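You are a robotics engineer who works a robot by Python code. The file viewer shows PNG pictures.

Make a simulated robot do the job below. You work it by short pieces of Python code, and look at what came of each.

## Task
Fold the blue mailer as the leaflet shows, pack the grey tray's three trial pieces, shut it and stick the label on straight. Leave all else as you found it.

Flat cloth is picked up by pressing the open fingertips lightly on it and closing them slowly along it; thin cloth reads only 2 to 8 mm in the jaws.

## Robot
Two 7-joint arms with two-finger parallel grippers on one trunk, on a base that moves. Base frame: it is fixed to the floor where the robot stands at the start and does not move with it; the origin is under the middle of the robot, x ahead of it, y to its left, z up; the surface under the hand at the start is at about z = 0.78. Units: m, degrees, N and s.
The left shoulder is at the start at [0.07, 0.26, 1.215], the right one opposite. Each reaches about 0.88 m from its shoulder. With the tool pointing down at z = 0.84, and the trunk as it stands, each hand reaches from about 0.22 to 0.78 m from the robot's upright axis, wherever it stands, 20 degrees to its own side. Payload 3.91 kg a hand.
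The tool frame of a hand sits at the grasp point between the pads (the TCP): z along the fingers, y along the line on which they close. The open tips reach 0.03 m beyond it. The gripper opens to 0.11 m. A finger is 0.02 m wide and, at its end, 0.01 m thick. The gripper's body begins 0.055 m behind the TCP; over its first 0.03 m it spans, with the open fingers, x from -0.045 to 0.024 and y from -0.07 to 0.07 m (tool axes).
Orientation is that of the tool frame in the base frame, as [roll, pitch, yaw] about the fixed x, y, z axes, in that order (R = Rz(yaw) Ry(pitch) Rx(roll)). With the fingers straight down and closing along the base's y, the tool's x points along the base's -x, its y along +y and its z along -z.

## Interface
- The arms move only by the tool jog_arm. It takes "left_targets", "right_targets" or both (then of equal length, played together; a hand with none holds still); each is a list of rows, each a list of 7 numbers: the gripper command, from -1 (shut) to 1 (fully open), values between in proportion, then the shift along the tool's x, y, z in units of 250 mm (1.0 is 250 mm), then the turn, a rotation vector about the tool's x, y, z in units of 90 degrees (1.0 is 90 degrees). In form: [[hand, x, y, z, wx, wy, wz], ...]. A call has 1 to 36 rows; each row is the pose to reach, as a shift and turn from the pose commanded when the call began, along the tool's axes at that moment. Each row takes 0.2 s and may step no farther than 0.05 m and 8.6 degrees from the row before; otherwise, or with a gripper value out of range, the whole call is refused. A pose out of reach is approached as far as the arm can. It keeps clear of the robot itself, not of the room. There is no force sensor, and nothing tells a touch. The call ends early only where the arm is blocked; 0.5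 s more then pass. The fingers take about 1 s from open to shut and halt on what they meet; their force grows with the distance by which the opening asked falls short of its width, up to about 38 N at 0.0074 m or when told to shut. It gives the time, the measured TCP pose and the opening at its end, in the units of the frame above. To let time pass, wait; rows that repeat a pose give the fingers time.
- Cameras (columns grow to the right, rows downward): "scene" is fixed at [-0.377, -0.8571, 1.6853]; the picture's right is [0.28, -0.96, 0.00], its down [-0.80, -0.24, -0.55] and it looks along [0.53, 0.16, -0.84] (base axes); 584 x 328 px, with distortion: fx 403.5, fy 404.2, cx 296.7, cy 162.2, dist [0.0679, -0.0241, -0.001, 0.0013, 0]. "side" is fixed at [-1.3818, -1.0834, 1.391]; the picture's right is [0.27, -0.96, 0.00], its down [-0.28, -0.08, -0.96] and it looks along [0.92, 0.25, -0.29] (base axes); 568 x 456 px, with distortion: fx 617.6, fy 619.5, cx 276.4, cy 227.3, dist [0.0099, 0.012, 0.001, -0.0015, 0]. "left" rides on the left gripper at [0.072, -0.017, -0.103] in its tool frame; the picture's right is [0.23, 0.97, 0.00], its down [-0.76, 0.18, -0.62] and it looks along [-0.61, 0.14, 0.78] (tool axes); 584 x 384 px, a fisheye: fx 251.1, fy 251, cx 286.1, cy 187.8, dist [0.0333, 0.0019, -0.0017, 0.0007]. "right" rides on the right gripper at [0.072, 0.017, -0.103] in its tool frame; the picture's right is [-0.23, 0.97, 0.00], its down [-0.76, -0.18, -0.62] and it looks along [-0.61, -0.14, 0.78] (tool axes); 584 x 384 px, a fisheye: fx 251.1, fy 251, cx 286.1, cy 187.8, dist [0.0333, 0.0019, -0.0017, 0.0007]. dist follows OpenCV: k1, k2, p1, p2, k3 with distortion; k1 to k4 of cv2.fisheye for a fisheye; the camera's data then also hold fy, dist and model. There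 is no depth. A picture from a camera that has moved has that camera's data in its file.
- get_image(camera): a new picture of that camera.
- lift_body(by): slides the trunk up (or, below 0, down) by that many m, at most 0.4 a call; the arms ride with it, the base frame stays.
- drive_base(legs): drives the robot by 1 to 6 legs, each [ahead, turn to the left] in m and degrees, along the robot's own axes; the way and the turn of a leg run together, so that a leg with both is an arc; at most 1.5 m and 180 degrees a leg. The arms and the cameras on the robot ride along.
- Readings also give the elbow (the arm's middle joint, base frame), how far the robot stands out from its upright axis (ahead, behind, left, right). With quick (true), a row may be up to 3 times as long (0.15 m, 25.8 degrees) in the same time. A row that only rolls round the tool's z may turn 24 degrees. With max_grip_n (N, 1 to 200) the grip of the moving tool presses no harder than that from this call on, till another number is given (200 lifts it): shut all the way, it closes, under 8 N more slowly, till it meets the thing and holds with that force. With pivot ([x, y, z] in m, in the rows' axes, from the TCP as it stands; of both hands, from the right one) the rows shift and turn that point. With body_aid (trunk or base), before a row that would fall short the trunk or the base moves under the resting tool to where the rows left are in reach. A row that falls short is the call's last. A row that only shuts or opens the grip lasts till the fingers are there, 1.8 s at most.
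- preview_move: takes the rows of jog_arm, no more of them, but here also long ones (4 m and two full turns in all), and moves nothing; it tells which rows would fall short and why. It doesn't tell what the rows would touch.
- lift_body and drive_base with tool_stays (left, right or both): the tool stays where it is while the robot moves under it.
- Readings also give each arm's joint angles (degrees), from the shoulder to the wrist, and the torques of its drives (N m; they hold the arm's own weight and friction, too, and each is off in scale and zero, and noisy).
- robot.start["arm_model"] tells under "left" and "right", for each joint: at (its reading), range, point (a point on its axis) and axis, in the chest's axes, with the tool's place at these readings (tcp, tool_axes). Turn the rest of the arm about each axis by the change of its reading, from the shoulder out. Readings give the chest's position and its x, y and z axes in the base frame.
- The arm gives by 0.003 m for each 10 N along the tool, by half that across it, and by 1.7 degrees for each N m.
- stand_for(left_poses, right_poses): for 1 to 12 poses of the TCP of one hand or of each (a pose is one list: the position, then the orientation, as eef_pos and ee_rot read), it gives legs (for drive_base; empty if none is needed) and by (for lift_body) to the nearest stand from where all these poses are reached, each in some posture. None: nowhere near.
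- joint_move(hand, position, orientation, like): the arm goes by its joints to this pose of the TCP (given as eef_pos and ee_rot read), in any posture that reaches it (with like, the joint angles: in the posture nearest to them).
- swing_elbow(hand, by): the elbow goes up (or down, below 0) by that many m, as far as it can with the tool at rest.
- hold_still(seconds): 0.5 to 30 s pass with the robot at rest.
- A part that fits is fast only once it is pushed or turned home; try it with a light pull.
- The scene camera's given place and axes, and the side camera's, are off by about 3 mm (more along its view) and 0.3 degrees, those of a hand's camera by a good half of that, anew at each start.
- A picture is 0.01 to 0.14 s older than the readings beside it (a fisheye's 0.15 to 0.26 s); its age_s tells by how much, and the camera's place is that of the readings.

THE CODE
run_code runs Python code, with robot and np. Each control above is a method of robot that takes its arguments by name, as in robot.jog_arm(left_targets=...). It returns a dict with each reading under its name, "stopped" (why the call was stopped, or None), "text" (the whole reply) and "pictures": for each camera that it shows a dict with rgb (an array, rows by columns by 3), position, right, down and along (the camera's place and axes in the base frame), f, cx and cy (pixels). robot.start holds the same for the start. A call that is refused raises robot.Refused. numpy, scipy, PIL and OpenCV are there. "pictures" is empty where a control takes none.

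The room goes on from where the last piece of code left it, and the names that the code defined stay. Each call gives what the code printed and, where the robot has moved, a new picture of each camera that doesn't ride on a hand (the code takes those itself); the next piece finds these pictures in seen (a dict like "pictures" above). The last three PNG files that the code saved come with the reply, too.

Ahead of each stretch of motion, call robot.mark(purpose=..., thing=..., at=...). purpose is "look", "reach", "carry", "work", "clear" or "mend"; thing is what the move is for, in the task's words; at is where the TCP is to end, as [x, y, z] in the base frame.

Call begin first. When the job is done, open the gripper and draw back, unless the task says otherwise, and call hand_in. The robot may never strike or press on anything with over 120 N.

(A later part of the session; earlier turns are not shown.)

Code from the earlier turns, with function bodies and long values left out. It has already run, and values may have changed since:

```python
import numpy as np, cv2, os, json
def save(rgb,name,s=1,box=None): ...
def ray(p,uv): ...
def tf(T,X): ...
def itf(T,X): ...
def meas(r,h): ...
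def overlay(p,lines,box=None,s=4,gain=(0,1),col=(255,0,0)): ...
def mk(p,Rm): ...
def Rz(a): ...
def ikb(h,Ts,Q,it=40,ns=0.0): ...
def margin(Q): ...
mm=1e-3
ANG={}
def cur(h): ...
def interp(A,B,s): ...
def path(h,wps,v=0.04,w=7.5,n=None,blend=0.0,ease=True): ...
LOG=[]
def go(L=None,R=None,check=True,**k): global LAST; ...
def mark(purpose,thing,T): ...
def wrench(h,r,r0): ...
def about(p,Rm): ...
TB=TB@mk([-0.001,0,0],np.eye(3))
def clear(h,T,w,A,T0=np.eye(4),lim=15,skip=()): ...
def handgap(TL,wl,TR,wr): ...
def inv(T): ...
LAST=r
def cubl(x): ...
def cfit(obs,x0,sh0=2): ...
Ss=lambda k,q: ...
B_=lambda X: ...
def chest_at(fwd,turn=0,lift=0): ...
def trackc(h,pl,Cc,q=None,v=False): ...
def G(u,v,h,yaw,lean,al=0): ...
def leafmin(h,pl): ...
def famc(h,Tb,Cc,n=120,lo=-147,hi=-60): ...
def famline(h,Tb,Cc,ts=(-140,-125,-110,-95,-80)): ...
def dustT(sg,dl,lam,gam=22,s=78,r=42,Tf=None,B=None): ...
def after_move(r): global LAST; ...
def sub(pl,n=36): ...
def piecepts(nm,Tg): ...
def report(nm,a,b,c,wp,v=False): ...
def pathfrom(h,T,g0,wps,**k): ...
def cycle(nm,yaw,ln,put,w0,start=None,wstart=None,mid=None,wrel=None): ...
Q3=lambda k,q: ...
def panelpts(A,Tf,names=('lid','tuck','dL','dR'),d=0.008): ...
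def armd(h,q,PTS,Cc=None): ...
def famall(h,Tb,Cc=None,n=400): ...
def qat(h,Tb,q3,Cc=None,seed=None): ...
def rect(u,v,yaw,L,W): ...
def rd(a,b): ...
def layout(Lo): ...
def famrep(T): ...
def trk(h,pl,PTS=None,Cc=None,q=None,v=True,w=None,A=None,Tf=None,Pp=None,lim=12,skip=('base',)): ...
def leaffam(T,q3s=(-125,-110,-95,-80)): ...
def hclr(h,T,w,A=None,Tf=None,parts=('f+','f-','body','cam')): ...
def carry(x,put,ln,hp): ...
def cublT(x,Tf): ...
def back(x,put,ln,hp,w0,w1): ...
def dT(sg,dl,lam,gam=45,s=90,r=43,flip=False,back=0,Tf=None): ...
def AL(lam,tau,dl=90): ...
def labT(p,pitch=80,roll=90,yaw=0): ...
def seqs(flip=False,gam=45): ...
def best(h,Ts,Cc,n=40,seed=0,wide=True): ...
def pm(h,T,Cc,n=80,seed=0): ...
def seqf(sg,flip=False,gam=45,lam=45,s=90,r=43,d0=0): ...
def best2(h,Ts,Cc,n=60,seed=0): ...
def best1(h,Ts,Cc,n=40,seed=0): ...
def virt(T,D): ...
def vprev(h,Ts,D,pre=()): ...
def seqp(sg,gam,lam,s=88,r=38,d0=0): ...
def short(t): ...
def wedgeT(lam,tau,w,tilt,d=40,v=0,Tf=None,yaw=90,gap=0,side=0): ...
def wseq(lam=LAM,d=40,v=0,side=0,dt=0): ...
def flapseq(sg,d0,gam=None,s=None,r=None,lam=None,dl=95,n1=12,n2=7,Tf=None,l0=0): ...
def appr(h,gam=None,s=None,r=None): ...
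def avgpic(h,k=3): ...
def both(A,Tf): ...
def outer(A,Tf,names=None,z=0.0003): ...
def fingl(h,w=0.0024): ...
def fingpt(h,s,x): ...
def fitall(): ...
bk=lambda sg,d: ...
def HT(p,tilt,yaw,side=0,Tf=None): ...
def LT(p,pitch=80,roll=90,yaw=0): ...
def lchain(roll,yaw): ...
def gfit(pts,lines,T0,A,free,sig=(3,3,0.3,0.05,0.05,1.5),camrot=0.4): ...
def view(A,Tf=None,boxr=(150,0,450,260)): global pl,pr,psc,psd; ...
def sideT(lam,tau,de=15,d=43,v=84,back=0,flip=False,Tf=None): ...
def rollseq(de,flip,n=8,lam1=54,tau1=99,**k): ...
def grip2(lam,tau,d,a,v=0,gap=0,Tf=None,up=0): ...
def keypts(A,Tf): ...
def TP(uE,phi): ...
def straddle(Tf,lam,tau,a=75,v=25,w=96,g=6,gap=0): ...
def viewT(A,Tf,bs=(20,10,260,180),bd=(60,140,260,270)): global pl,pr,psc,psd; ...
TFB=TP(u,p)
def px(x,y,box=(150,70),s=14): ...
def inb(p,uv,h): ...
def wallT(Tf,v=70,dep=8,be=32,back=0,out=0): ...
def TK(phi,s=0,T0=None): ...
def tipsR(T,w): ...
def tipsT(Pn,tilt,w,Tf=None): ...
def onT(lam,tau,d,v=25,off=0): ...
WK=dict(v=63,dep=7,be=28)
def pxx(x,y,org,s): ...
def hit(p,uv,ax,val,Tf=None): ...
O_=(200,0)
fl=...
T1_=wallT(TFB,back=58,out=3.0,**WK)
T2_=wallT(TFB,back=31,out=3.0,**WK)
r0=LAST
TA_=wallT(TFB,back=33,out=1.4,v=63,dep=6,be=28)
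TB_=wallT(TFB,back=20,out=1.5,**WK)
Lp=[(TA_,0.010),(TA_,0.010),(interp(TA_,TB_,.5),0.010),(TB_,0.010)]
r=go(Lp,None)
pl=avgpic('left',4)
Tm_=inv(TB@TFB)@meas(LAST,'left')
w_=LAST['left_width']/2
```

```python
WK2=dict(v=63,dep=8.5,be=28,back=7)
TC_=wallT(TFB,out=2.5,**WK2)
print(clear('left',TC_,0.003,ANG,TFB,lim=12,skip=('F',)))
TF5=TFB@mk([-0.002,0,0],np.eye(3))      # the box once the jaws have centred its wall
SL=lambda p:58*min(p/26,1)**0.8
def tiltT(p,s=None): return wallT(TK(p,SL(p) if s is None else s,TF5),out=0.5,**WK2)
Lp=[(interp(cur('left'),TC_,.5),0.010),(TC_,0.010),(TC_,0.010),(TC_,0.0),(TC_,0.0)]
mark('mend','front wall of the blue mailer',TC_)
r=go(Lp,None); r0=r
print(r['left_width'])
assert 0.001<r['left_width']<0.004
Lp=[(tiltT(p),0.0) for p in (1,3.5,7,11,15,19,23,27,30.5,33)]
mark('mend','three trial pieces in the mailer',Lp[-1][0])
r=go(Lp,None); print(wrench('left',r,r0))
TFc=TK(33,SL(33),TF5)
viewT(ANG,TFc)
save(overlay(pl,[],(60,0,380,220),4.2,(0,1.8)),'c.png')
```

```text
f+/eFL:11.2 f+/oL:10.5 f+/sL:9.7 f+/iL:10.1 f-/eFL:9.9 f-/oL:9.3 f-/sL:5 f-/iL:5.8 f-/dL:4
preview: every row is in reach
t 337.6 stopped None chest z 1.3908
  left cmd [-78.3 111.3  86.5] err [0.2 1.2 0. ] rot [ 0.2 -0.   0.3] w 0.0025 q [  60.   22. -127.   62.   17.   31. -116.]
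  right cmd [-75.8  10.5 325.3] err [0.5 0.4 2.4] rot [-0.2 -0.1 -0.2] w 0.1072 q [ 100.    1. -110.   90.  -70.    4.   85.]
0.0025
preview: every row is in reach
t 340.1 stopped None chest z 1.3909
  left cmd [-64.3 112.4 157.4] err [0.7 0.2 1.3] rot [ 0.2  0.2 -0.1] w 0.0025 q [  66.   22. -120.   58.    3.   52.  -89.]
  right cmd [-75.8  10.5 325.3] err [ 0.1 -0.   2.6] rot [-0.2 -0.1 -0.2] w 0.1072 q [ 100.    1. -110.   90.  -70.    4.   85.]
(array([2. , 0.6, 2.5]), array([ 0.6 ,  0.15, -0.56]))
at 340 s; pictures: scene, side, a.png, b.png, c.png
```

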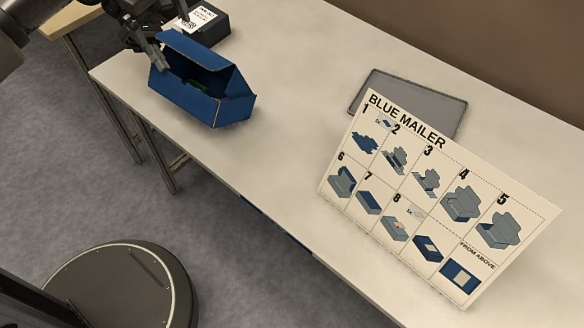

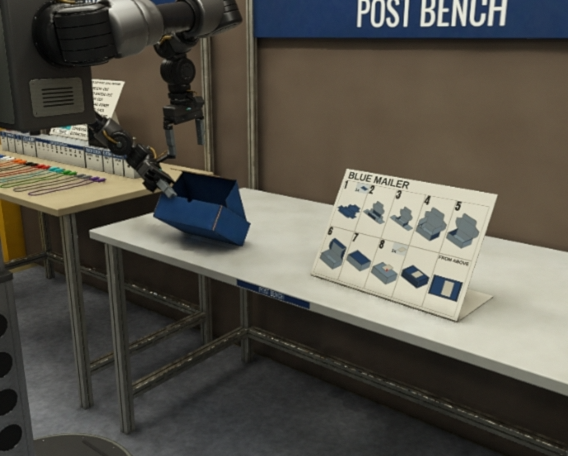

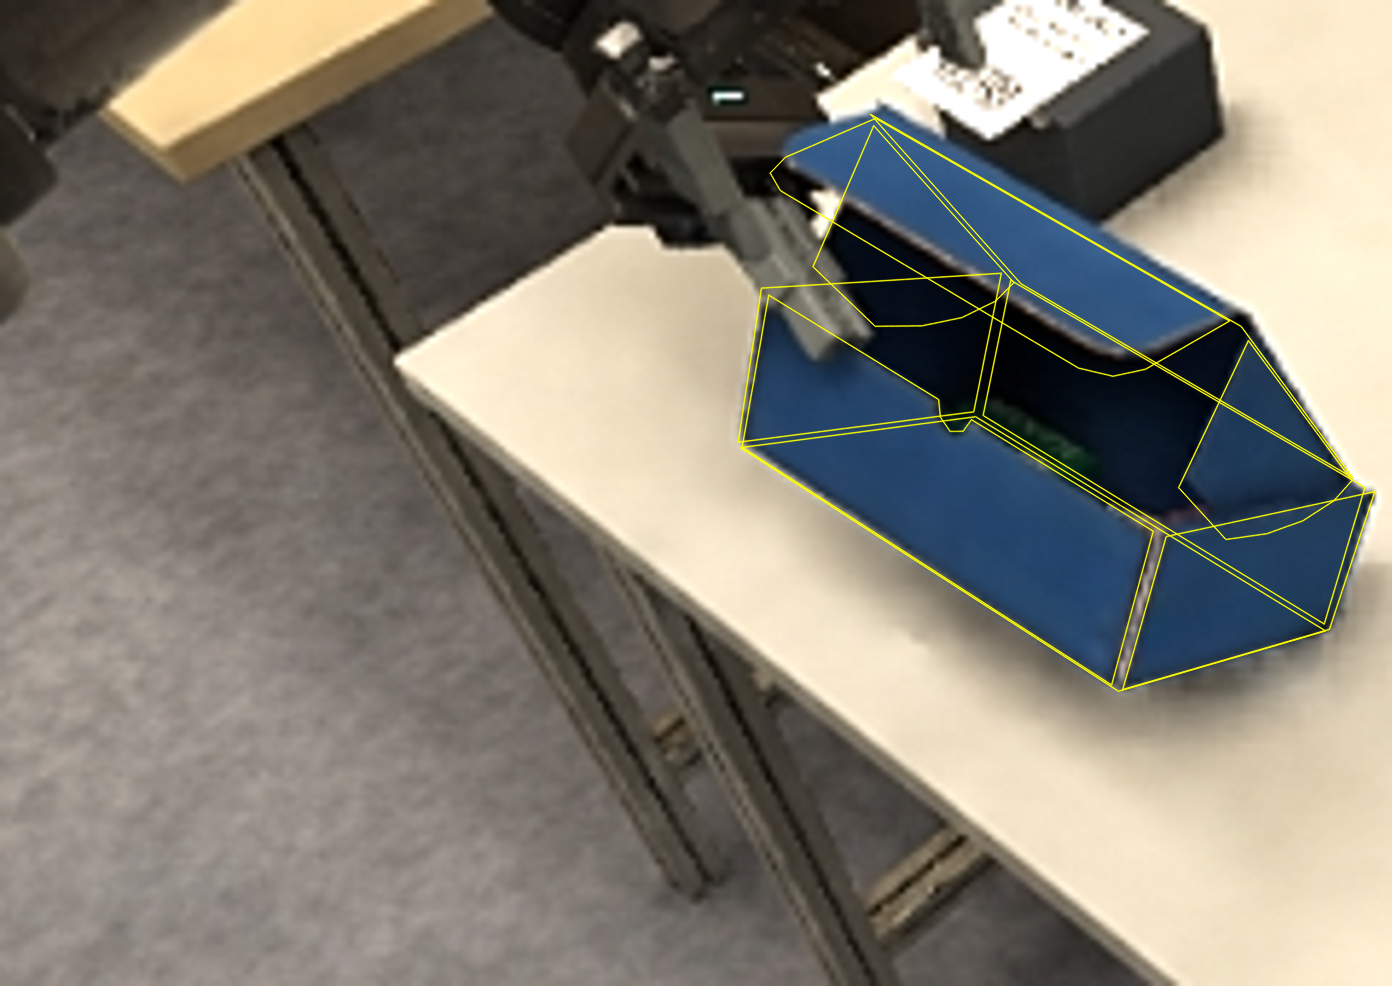

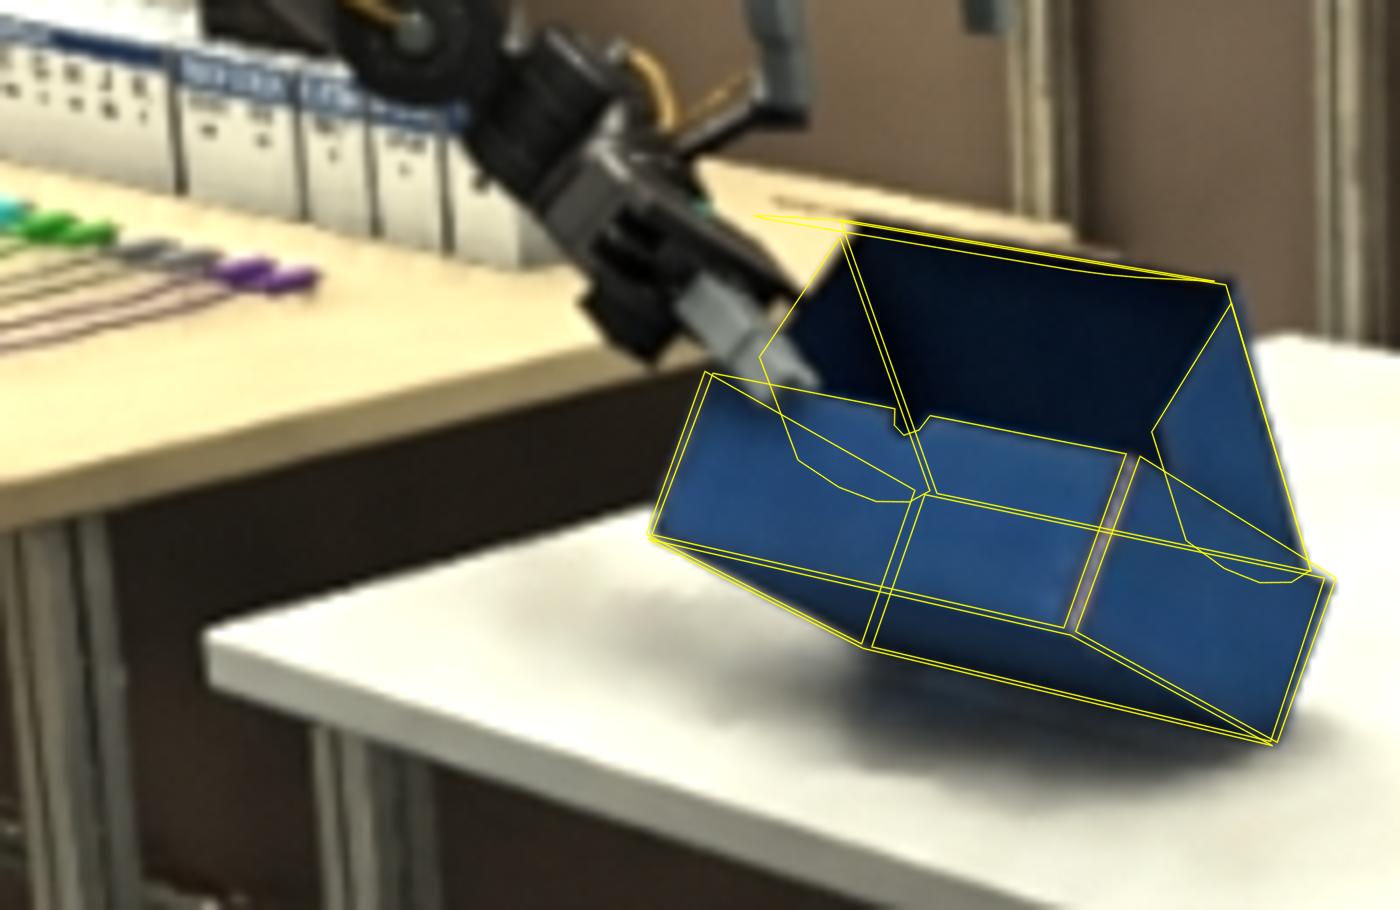

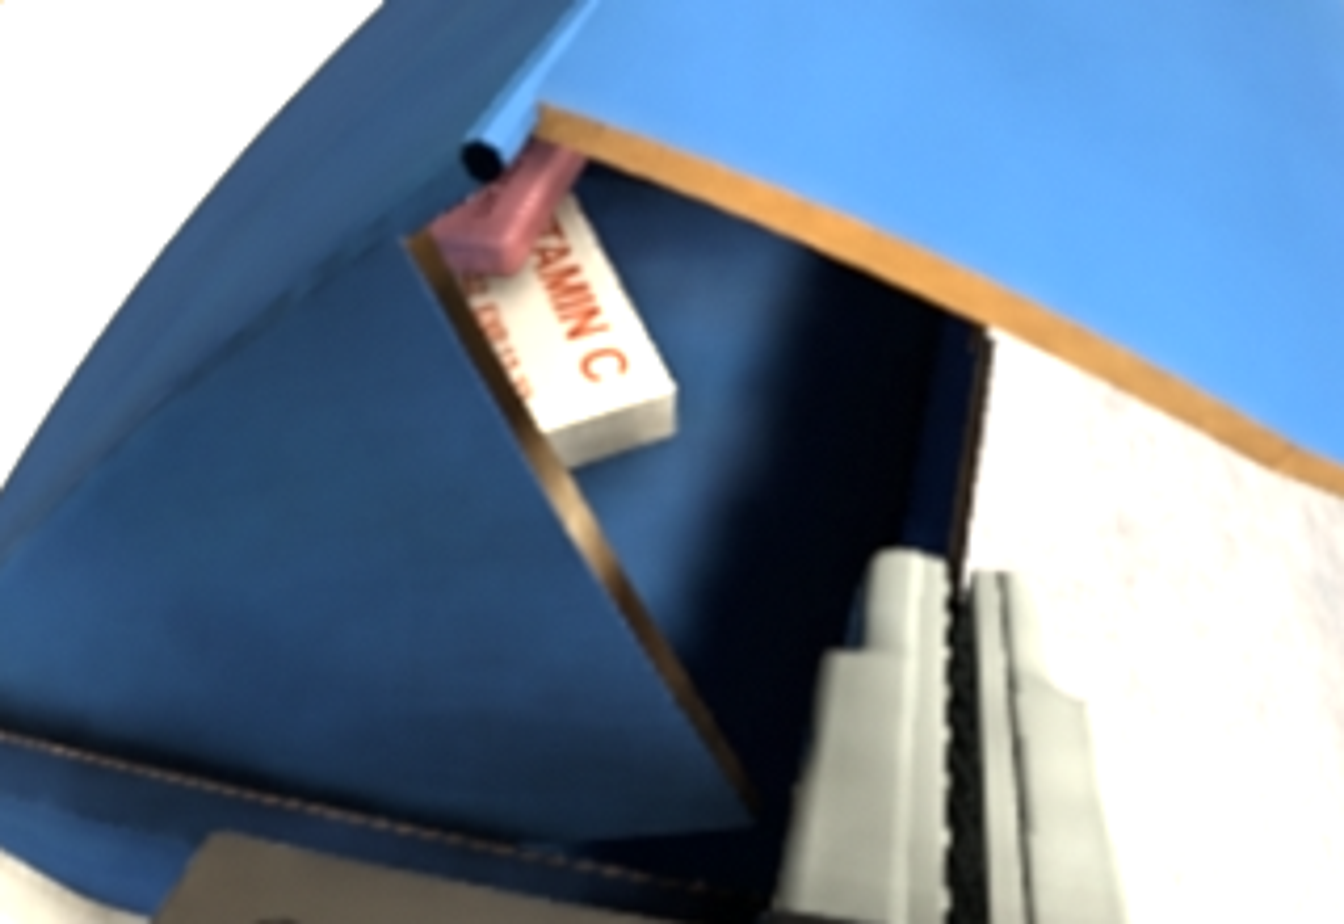

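```python
O_=(60,0)
P_={nm:hit(pl,pxx(*xy,O_,4.2),2,h,TFc) for nm,xy,h in [('vit a',(676,381),18),('vit b',(547,432),18),('vit edge',(568,197),18),('soap near top',(520,242),31),('soap near bot',(520,272),18),('soap edge',(588,150),31),('soap l',(440,225),31)]}
for k,v_ in P_.items(): print(k,v_)
e_=(P_['vit edge']-P_['vit a']); e_/=np.linalg.norm(e_); print('vit far',P_['vit a']+93*e_,P_['vit b']+93*e_)
e_=(P_['soap edge']-P_['soap near top']); e_/=np.linalg.norm(e_); print('soap far',P_['soap near top']+70*e_)
psc=avgpic('scene',12)
save(overlay(psc,[],(160,50,260,125),13,(0,3.5)),'a.png')
for nm,xy,h in [('mints r',(1095,460),16),('mints l',(992,402),16),('soap',(1185,515),31)]: print(nm,hit(psc,pxx(*xy,(20,10),5.8),2,h,TFc))
```

```text
vit a [-16.7 -15.8  18. ]
vit b [ 7.5  5.2 18. ]
vit edge [ 30.4 -77.9  18. ]
soap near top [ 29.3 -41.7  31. ]
soap near bot [ 32.  -45.3  18. ]
soap edge [ 25.8 -82.7  31. ]
soap l [ 51.8 -45.1  31. ]
vit far [ 39.5001078  -89.89823131  18.        ] [ 63.7001078  -68.89823131  18.        ]
soap far [  23.34604508 -111.44632908   31.        ]
mints r [74.3 37.4 16. ]
mints l [ 69.7 105.5  16. ]
soap [ 44.  -45.3  31. ]
at 340 s; pictures: a.png
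```

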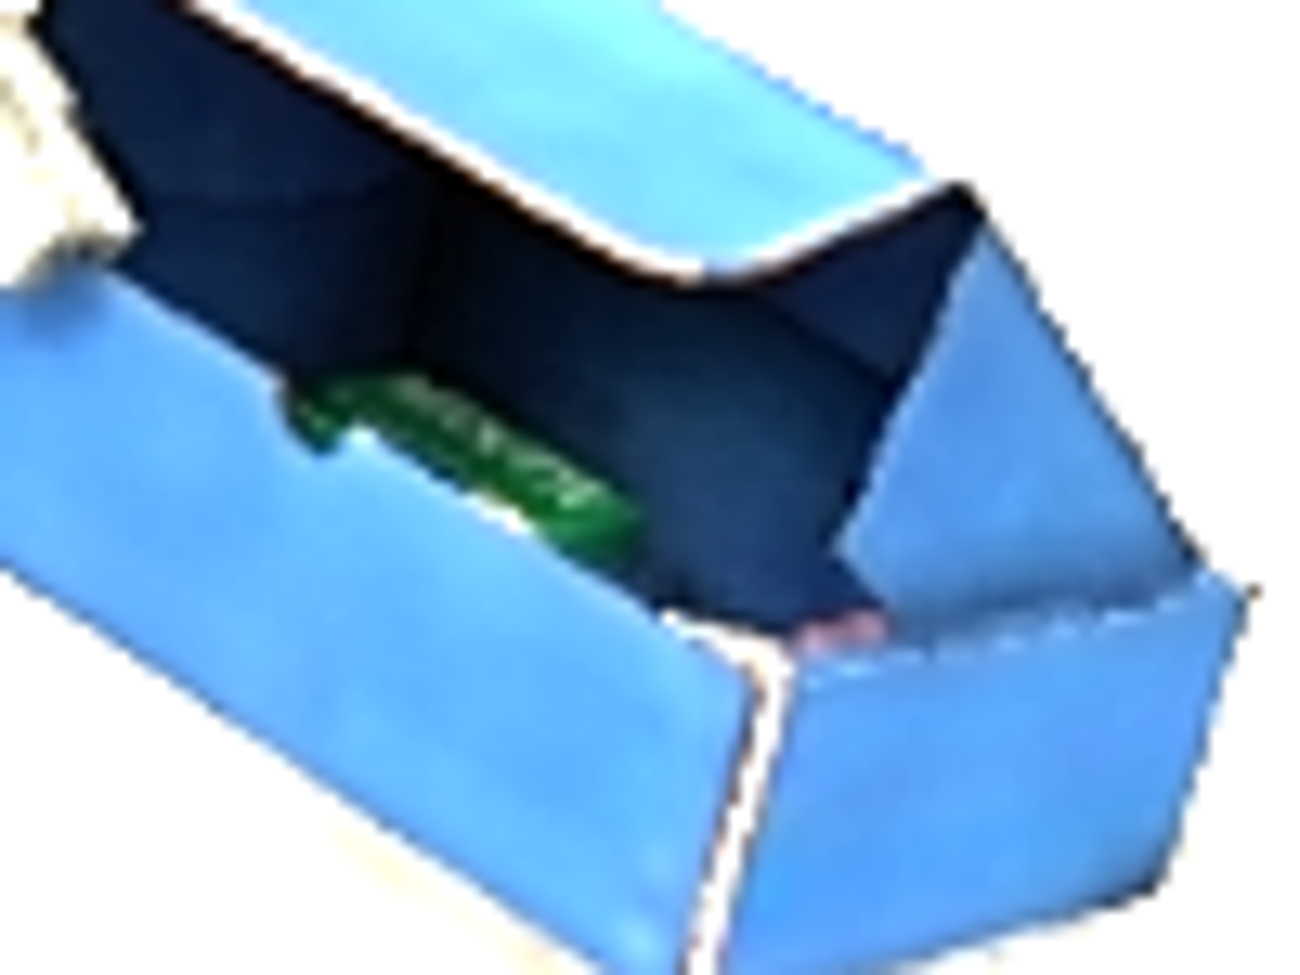

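```python
def wedge_chain(Tf,d=52,a=66,v=20):
    return [grip2(l,t,d,a,v,Tf=Tf)[0] for l,t in((56,52),(62,52),(60,70),(56,90),(54,105),(55,114),(62,112),(68,108))]
for s_ in(0,25,50):
    Tf=TK(0,s_,TF5)
    for lift in(0,-0.1):
        Cc,D=chest_at(0,0,lift); Ci=inv(Cc)@TB; q=np.array([79,-14,-124,46,-58,10,63.]); o=[]
        for T in wedge_chain(Tf):
            Q,e=ikb('right',(Ci@T)[None],q[None],40,0.03); q=Q[0]; o.append((round(e[0]*1e3),round(margin(q))))
        TFB_=TFB; TFB=Tf; m_,Qs=best1('left',lchain(90,-20),Cc); m0,Q0=best1('left',lchain(90,0),Cc); TFB=TFB_
        print(s_,lift,o,'label',round(m_),Qs[3].round(0),Qs[15].round(0),round(m0))
for l,t in((56,52),(62,52),(60,70),(56,90),(54,105),(55,114),(62,112),(68,108)):
    T_,w_,t_=grip2(l,t,52,66,20); print(l,t,round(w_*1e3,1),round(t_,1),onT(l,t,69.5).round(1))
```

```text
0 0 [(4, 0), (0, 7), (0, 11), (0, 13), (0, 15), (0, 17), (0, 20), (0, 21)] label -4 [ 39.   6. -33.  11.   0.  38. -65.] [  8.  -5. -45.  71.  28. -11. -84.] -9
0 -0.1 [(0, 6), (0, 13), (0, 15), (0, 17), (0, 18), (0, 18), (0, 20), (0, 20)] label 17 [ 39.  29. -73.  60.  25.   0. -31.] [ 28.   8. -82.  89.  53. -41. -69.] 0
25 0 [(0, 5), (0, 12), (0, 15), (0, 17), (0, 18), (0, 19), (0, 21), (0, 22)] label -4 [ 39.   6. -33.  11.   0.  38. -65.] [  5.  -5. -46.  75.  29. -11. -86.] -12
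25 -0.1 [(0, 12), (0, 15), (0, 17), (0, 18), (0, 18), (0, 18), (0, 19), (0, 19)] label 14 [ 39.  29. -73.  60.  25.   0. -31.] [ 26.   8. -83.  92.  58. -40. -74.] 0
50 0 [(0, 11), (0, 15), (0, 17), (0, 18), (0, 19), (0, 20), (0, 22), (0, 23)] label -4 [ 39.   6. -33.  11.   0.  38. -65.] [  1.  -4. -47.  78.  31. -10. -87.] -13
50 -0.1 [(0, 13), (0, 16), (0, 17), (0, 18), (0, 18), (0, 18), (0, 18), (0, 17)] label 12 [ 39.  29. -73.  60.  25.   0. -31.] [ 22.   7. -83.  95.  62. -39. -80.] 0
56 52 107.9 -11.3 [-114.2   25.   140.3]
62 52 107.9 -5.3 [-119.7   25.   120.1]
60 70 99.2 0.4 [-107.4   25.   108. ]
56 90 86.7 4.4 [-87.9  25.  103.4]
54 105 75.7 8.1 [-71.2  25.  100. ]
55 114 68.5 12.1 [-61.2  25.   94.2]
62 112 70.1 18.5 [-64.6  25.   77.7]
68 108 73.3 23.1 [-68.8  25.   63.4]
at 340 s; pictures: none, as the robot has not moved
```

```python
def TKy(p,s,y): return TF5@about([-78-s,66,0],Rz(y))@inv(TF5)@TK(p,s,TF5)
seq=[(31.5,58,0),(28,57,0),(24,53,-.3),(19.5,47,-1),(15,41,-1.8),(10.5,35,-2.6),(6.5,30,-3.3),(3,26.5,-3.8),(1,25,-4),(0,25,-4)]
Lp=[(wallT(TKy(*s),out=0.5,**WK2),0.0) for s in seq]
TF6=TKy(*seq[-1]); print((TF6[:3,3]*1e3).round(1),np.degrees(np.arctan2(TF6[1,0],TF6[0,0])))
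mark('mend','blue mailer',Lp[-1][0])
r=go(Lp,None); print(wrench('left',r,r0))
TFB=TF6
viewT(AL(52.5,56),TFB)
save(overlay(pl,outer(AL(52.5,56),TFB,('base','oL','dL','lid','F','tuck')),(60,0,380,220),4.2,(0,1.8)),'c.png')
```

```text
[-22.8  14.3  -0.1] 0.2806871444922688
preview: every row is in reach
t 342.6 stopped None chest z 1.3906
  left cmd [-101.2  109.5   86.5] err [2.5 0.2 0.8] rot [-0.2  0.1  0. ] w 0.0025 q [  60.   24. -126.   64.   14.   33. -121.]
  right cmd [-75.8  10.5 325.3] err [0.4 0.5 2.5] rot [-0.2 -0.1 -0.2] w 0.1072 q [ 100.    1. -110.   90.  -70.    4.   85.]
(array([-0.6, -0.3,  1.9]), array([ 1.07, -0.09,  0.22]))
at 343 s; pictures: scene, side, a.png, b.png, c.png
```

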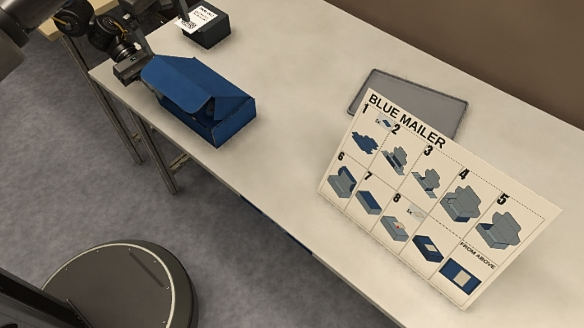

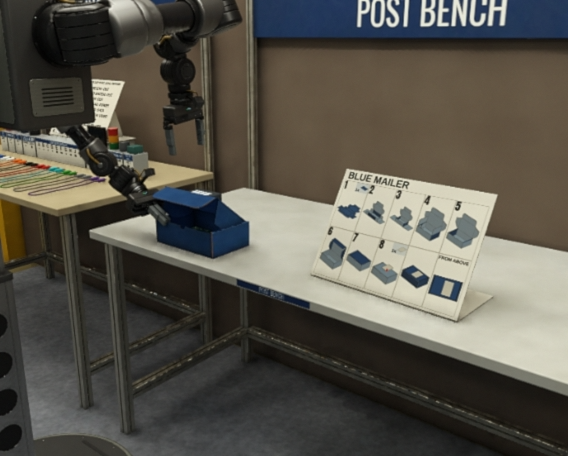

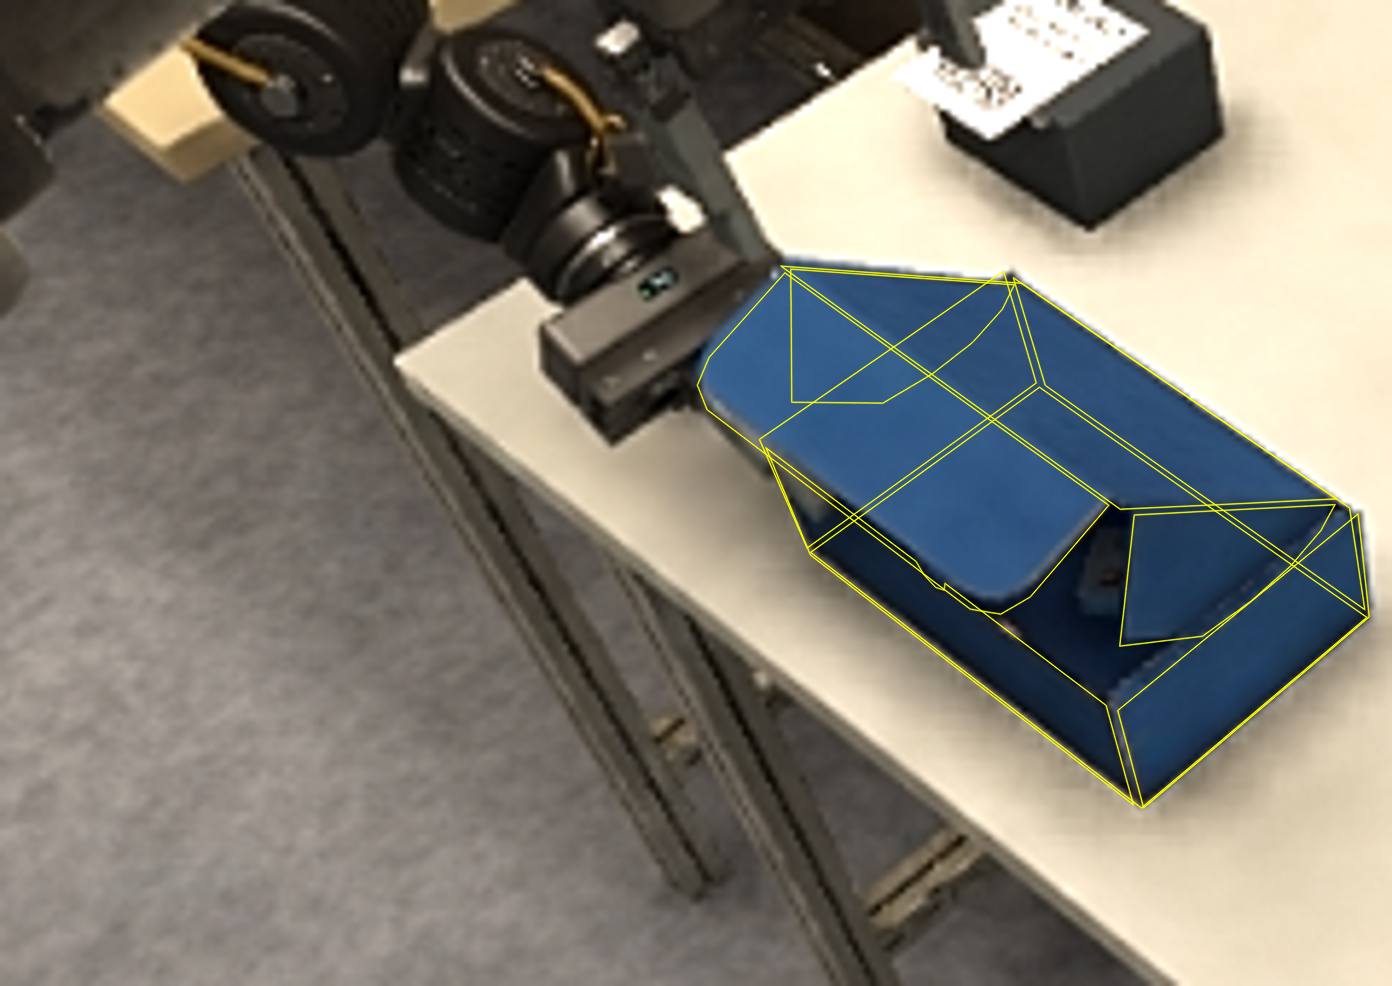

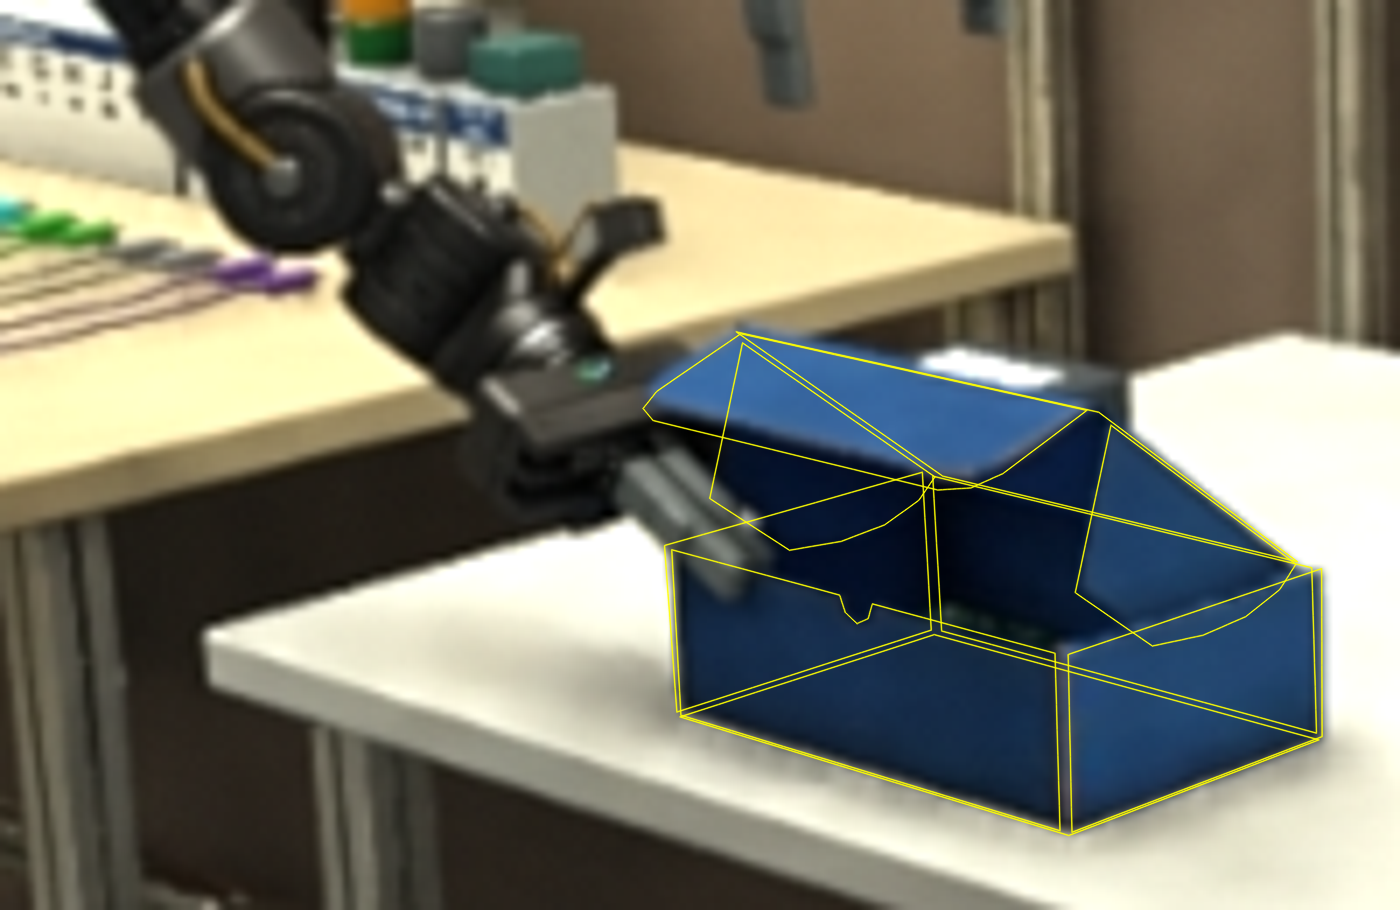

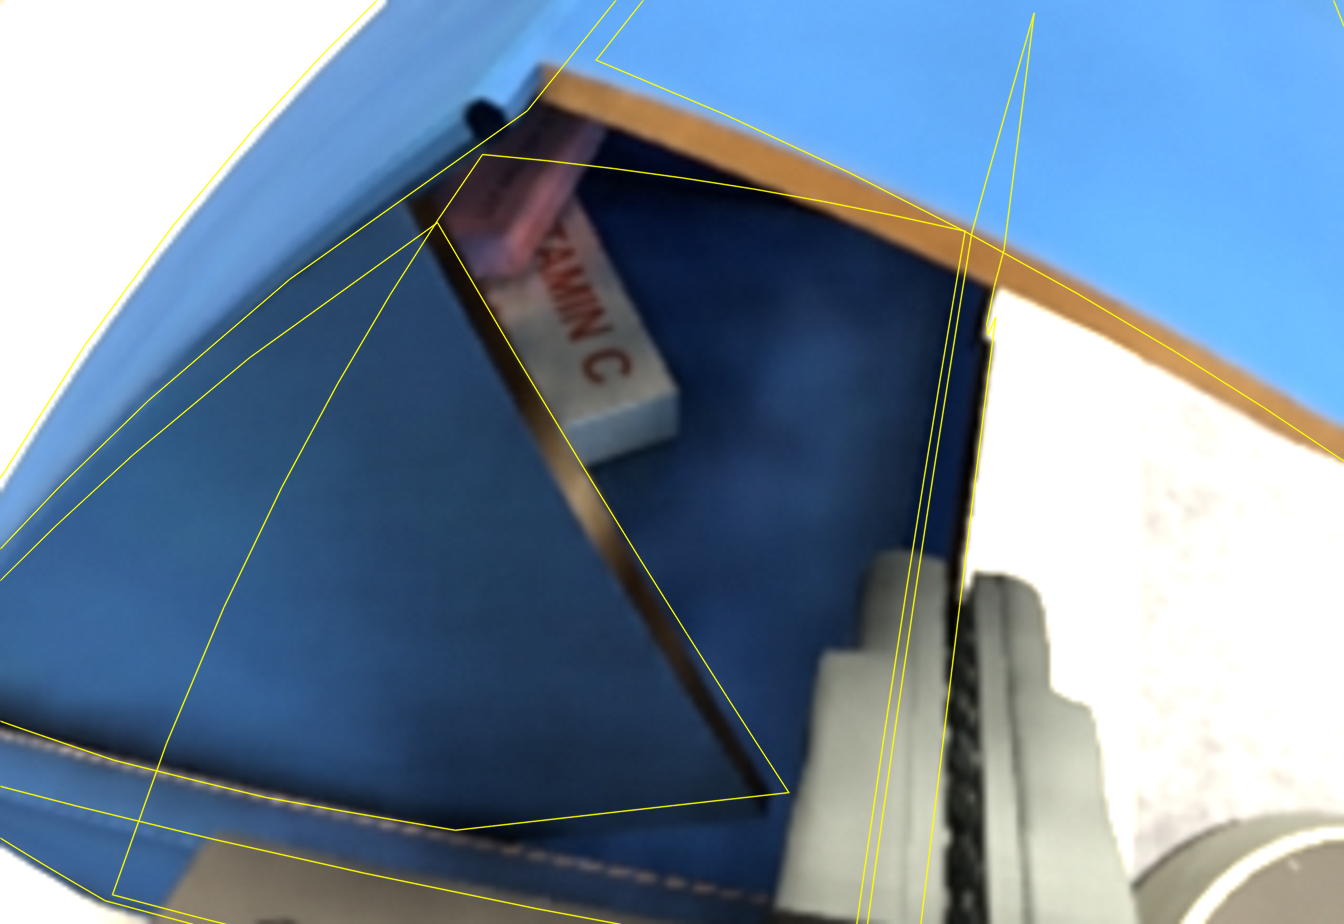

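```python
TFB=TF6@mk([0.0015,0,0],np.eye(3)); ANG.update(AL(52,54))
T0_=cur('left')@mk([0,0.0012,0],np.eye(3))
print((inv(TFB)@T0_)[:3,1])
LVIEW=wallT(TFB,back=78,out=3,**WK)
Lp=[(T0_,0.007)]*3+pathfrom('left',T0_,0.007,[(T0_@mk([0,0,-0.03],np.eye(3)),0.007,0.012),(LVIEW,0.014,0.02)])
RV=15
RH0=tipsT(onT(52,54,51,RV,off=16),-5,107)
Rp=path('right',[(RH0,0.107)],n=len(Lp))
print(len(Lp),[handgap(a[0],a[1],b[0],b[1]) for a,b in zip(Lp,Rp)])
print(clear('right',RH0,0.107,ANG,TFB,lim=40))
mark('reach','tuck of the blue mailer',RH0)
r=go(Lp,Rp)
viewT(ANG,TFB)
```

```text
[-1.00000000e+00 -6.08971704e-17  2.76710140e-20]
9 [143, 134, 125, 123, 126, 118, 117, 117, 116]
f+/tuck:16 f-/lid:25.6
preview: every row is in reach
t 345.1 stopped None chest z 1.3907
  left cmd [-102.5  172.2  121.3] err [ 1.3  2.6 -0. ] rot [-0.   0.1  0.2] w 0.0141 q [  64.   33. -126.   73.   11.   35. -124.]
  right cmd [-61.1  29.  196.6] err [0.4 0.4 0.1] rot [-0.2  0.2  0.2] w 0.1072 q [  84.   -9. -118.   58.  -66.   14.   70.]
at 345 s; pictures: scene, side, a.png, b.png, c.png
```

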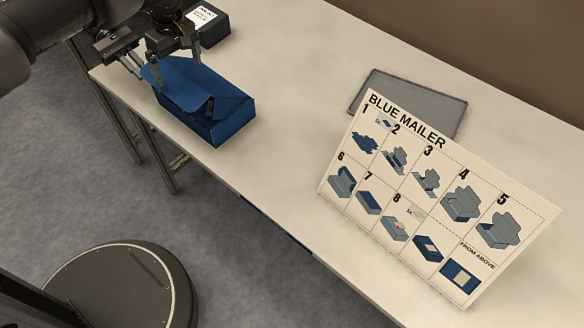

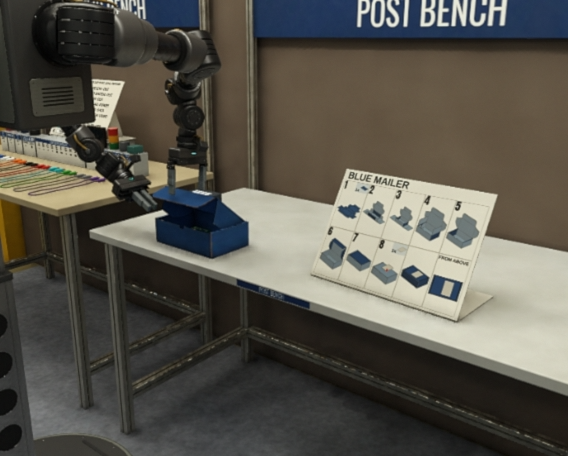

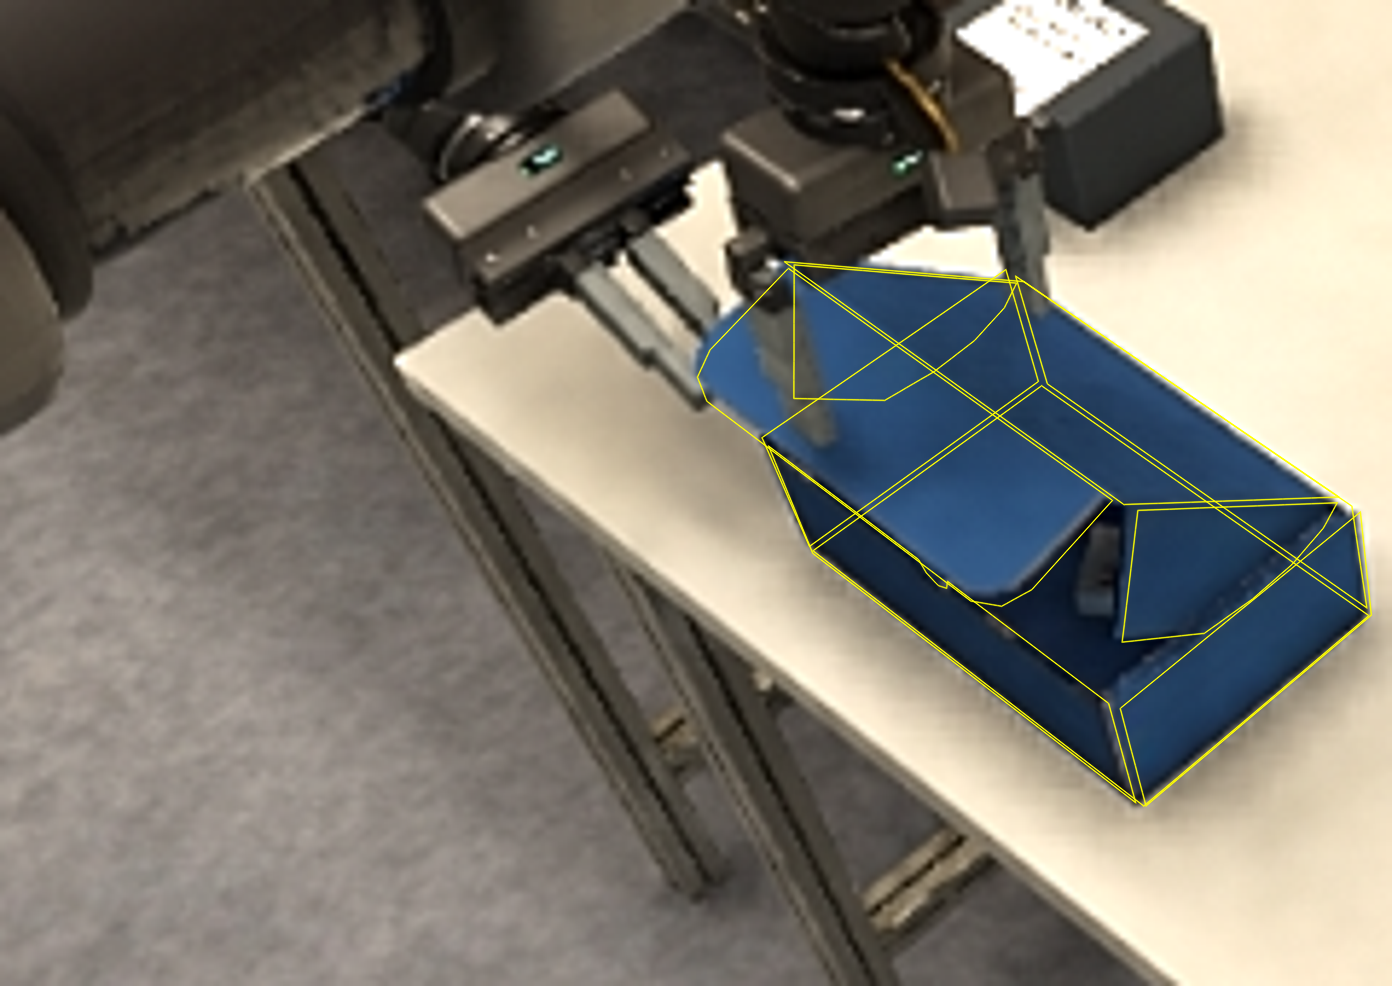

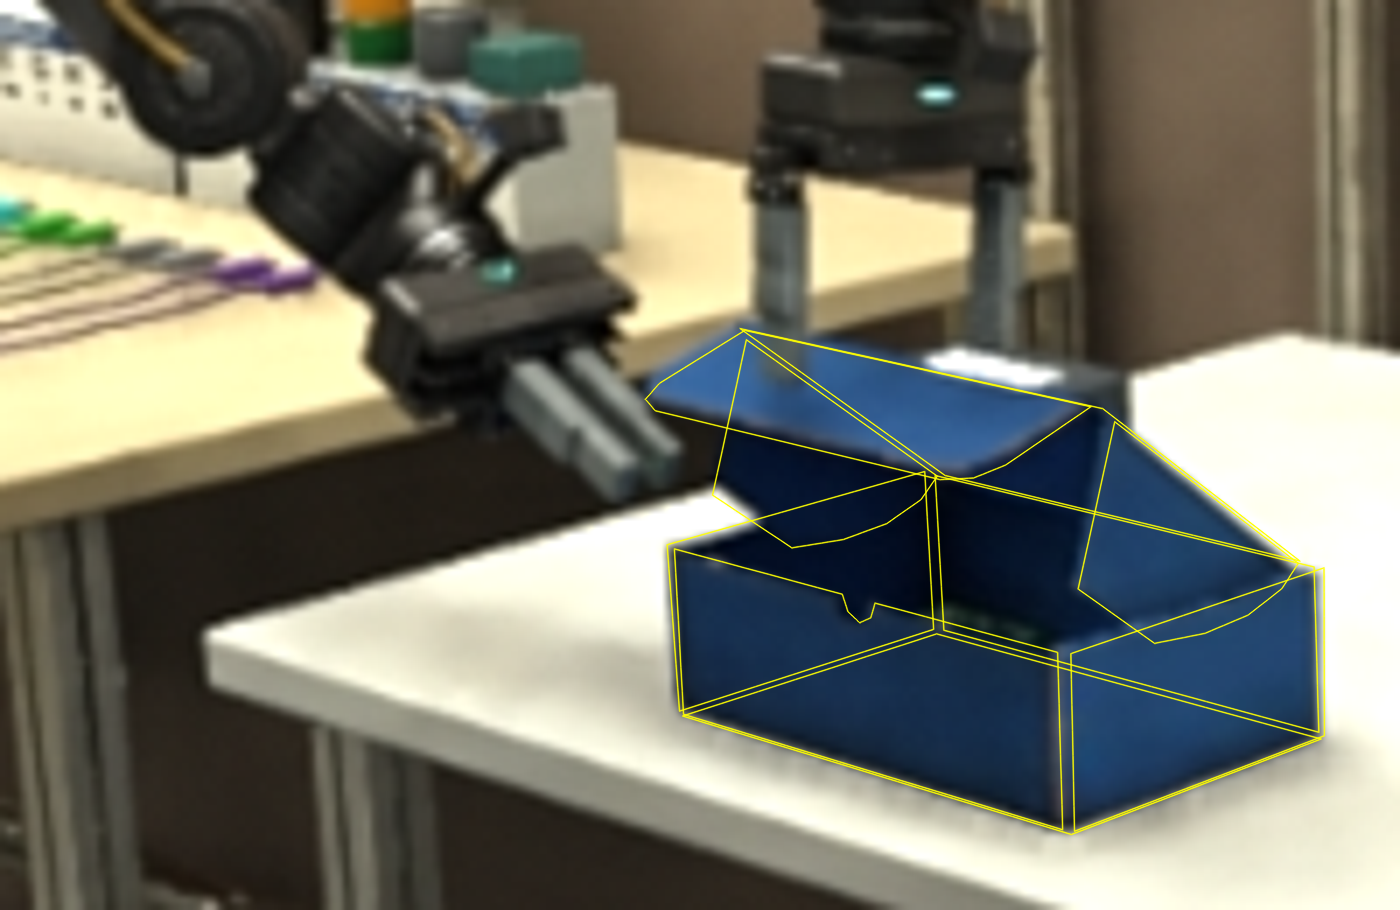

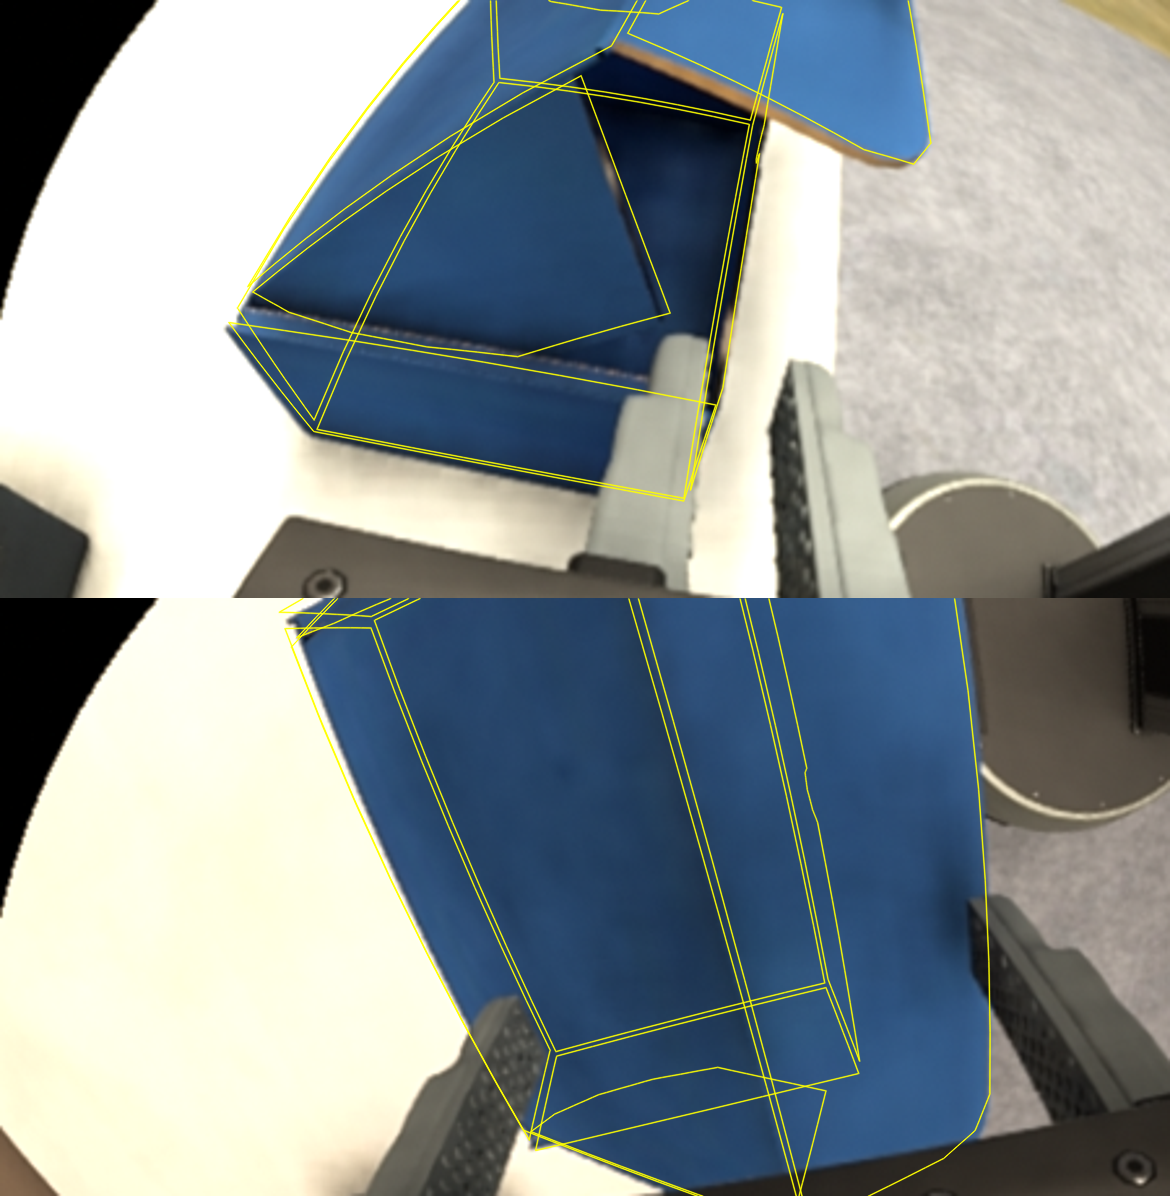

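```python
TFB=TFB@mk([-0.001,0.0015,0],np.eye(3))
DW,AW=51,69
pl_=[(tipsT(onT(51.5,52,DW,RV,off=9),-5,107),0.107),(tipsT(onT(51.5,52,DW,RV,off=1),-5,107),0.107),(tipsT(onT(54,55,DW,RV),-5.3,107),0.107),(tipsT(onT(56.5,58,DW,RV),-5.6,107),0.107)]
for lam,tau in((58.5,63),(59,70),(58.5,76.5),(57.5,82.5),(56.5,88),(55.5,93),(55,98)):
    T_,w_,t_=grip2(lam,tau,DW,AW,RV,gap=-1.5); pl_.append((T_,w_)); print(lam,tau,round(w_*1e3,1),round(t_,1),(T_[:3,3]*1e3).round(1),onT(lam,tau,69.5).round(0))
print([ (T[:3,3]*1e3).round(1) for T,_ in pl_[:4]])
r0=LAST
mark('work','tuck of the blue mailer',pl_[-1][0])
r=go(None,pl_); print(wrench('right',r,r0))
viewT(AL(55,98),TFB)
```

```text
58.5 63 103.2 -5.2 [-63.2  30.5 154.6] [-111.   25.  120.]
59 70 99.5 -1.9 [-63.6  30.5 151. ] [-107.   25.  111.]
58.5 76.5 95.7 0.2 [-62.4  30.5 149.8] [-101.   25.  107.]
57.5 82.5 92.0 1.5 [-60.5  30.5 149.9] [-96.  25. 105.]
56.5 88 88.3 2.5 [-58.4  30.6 150.3] [-90.  25. 103.]
55.5 93 84.9 3.3 [-56.2  30.6 150.9] [-85.  25. 103.]
55 98 81.2 4.5 [-54.6  30.6 150.6] [-79.  25. 101.]
[array([-59.5,  30.5, 193.1]), array([-57.6,  30.5, 185.4]), array([-59.9,  30.5, 174.2]), array([-61.8,  30.5, 164. ])]
preview: every row is in reach
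t 347.8 stopped None chest z 1.3902
  left cmd [-102.5  172.2  121.3] err [-0.9 -0.2  1. ] rot [-0.   0.1  0.2] w 0.0141 q [  64.   33. -126.   73.   11.   34. -124.]
  right cmd [-54.6  30.6 150.6] err [-0.5  0.1  1.7] rot [-0.4  0.4 -0.1] w 0.0813 q [  81.   -8. -122.   62.  -58.    1.   74.]
(array([ 3.6,  2.6, -4.2]), array([-0.74,  0.37, -0.02]))
at 348 s; pictures: scene, side, a.png, b.png, c.png
```

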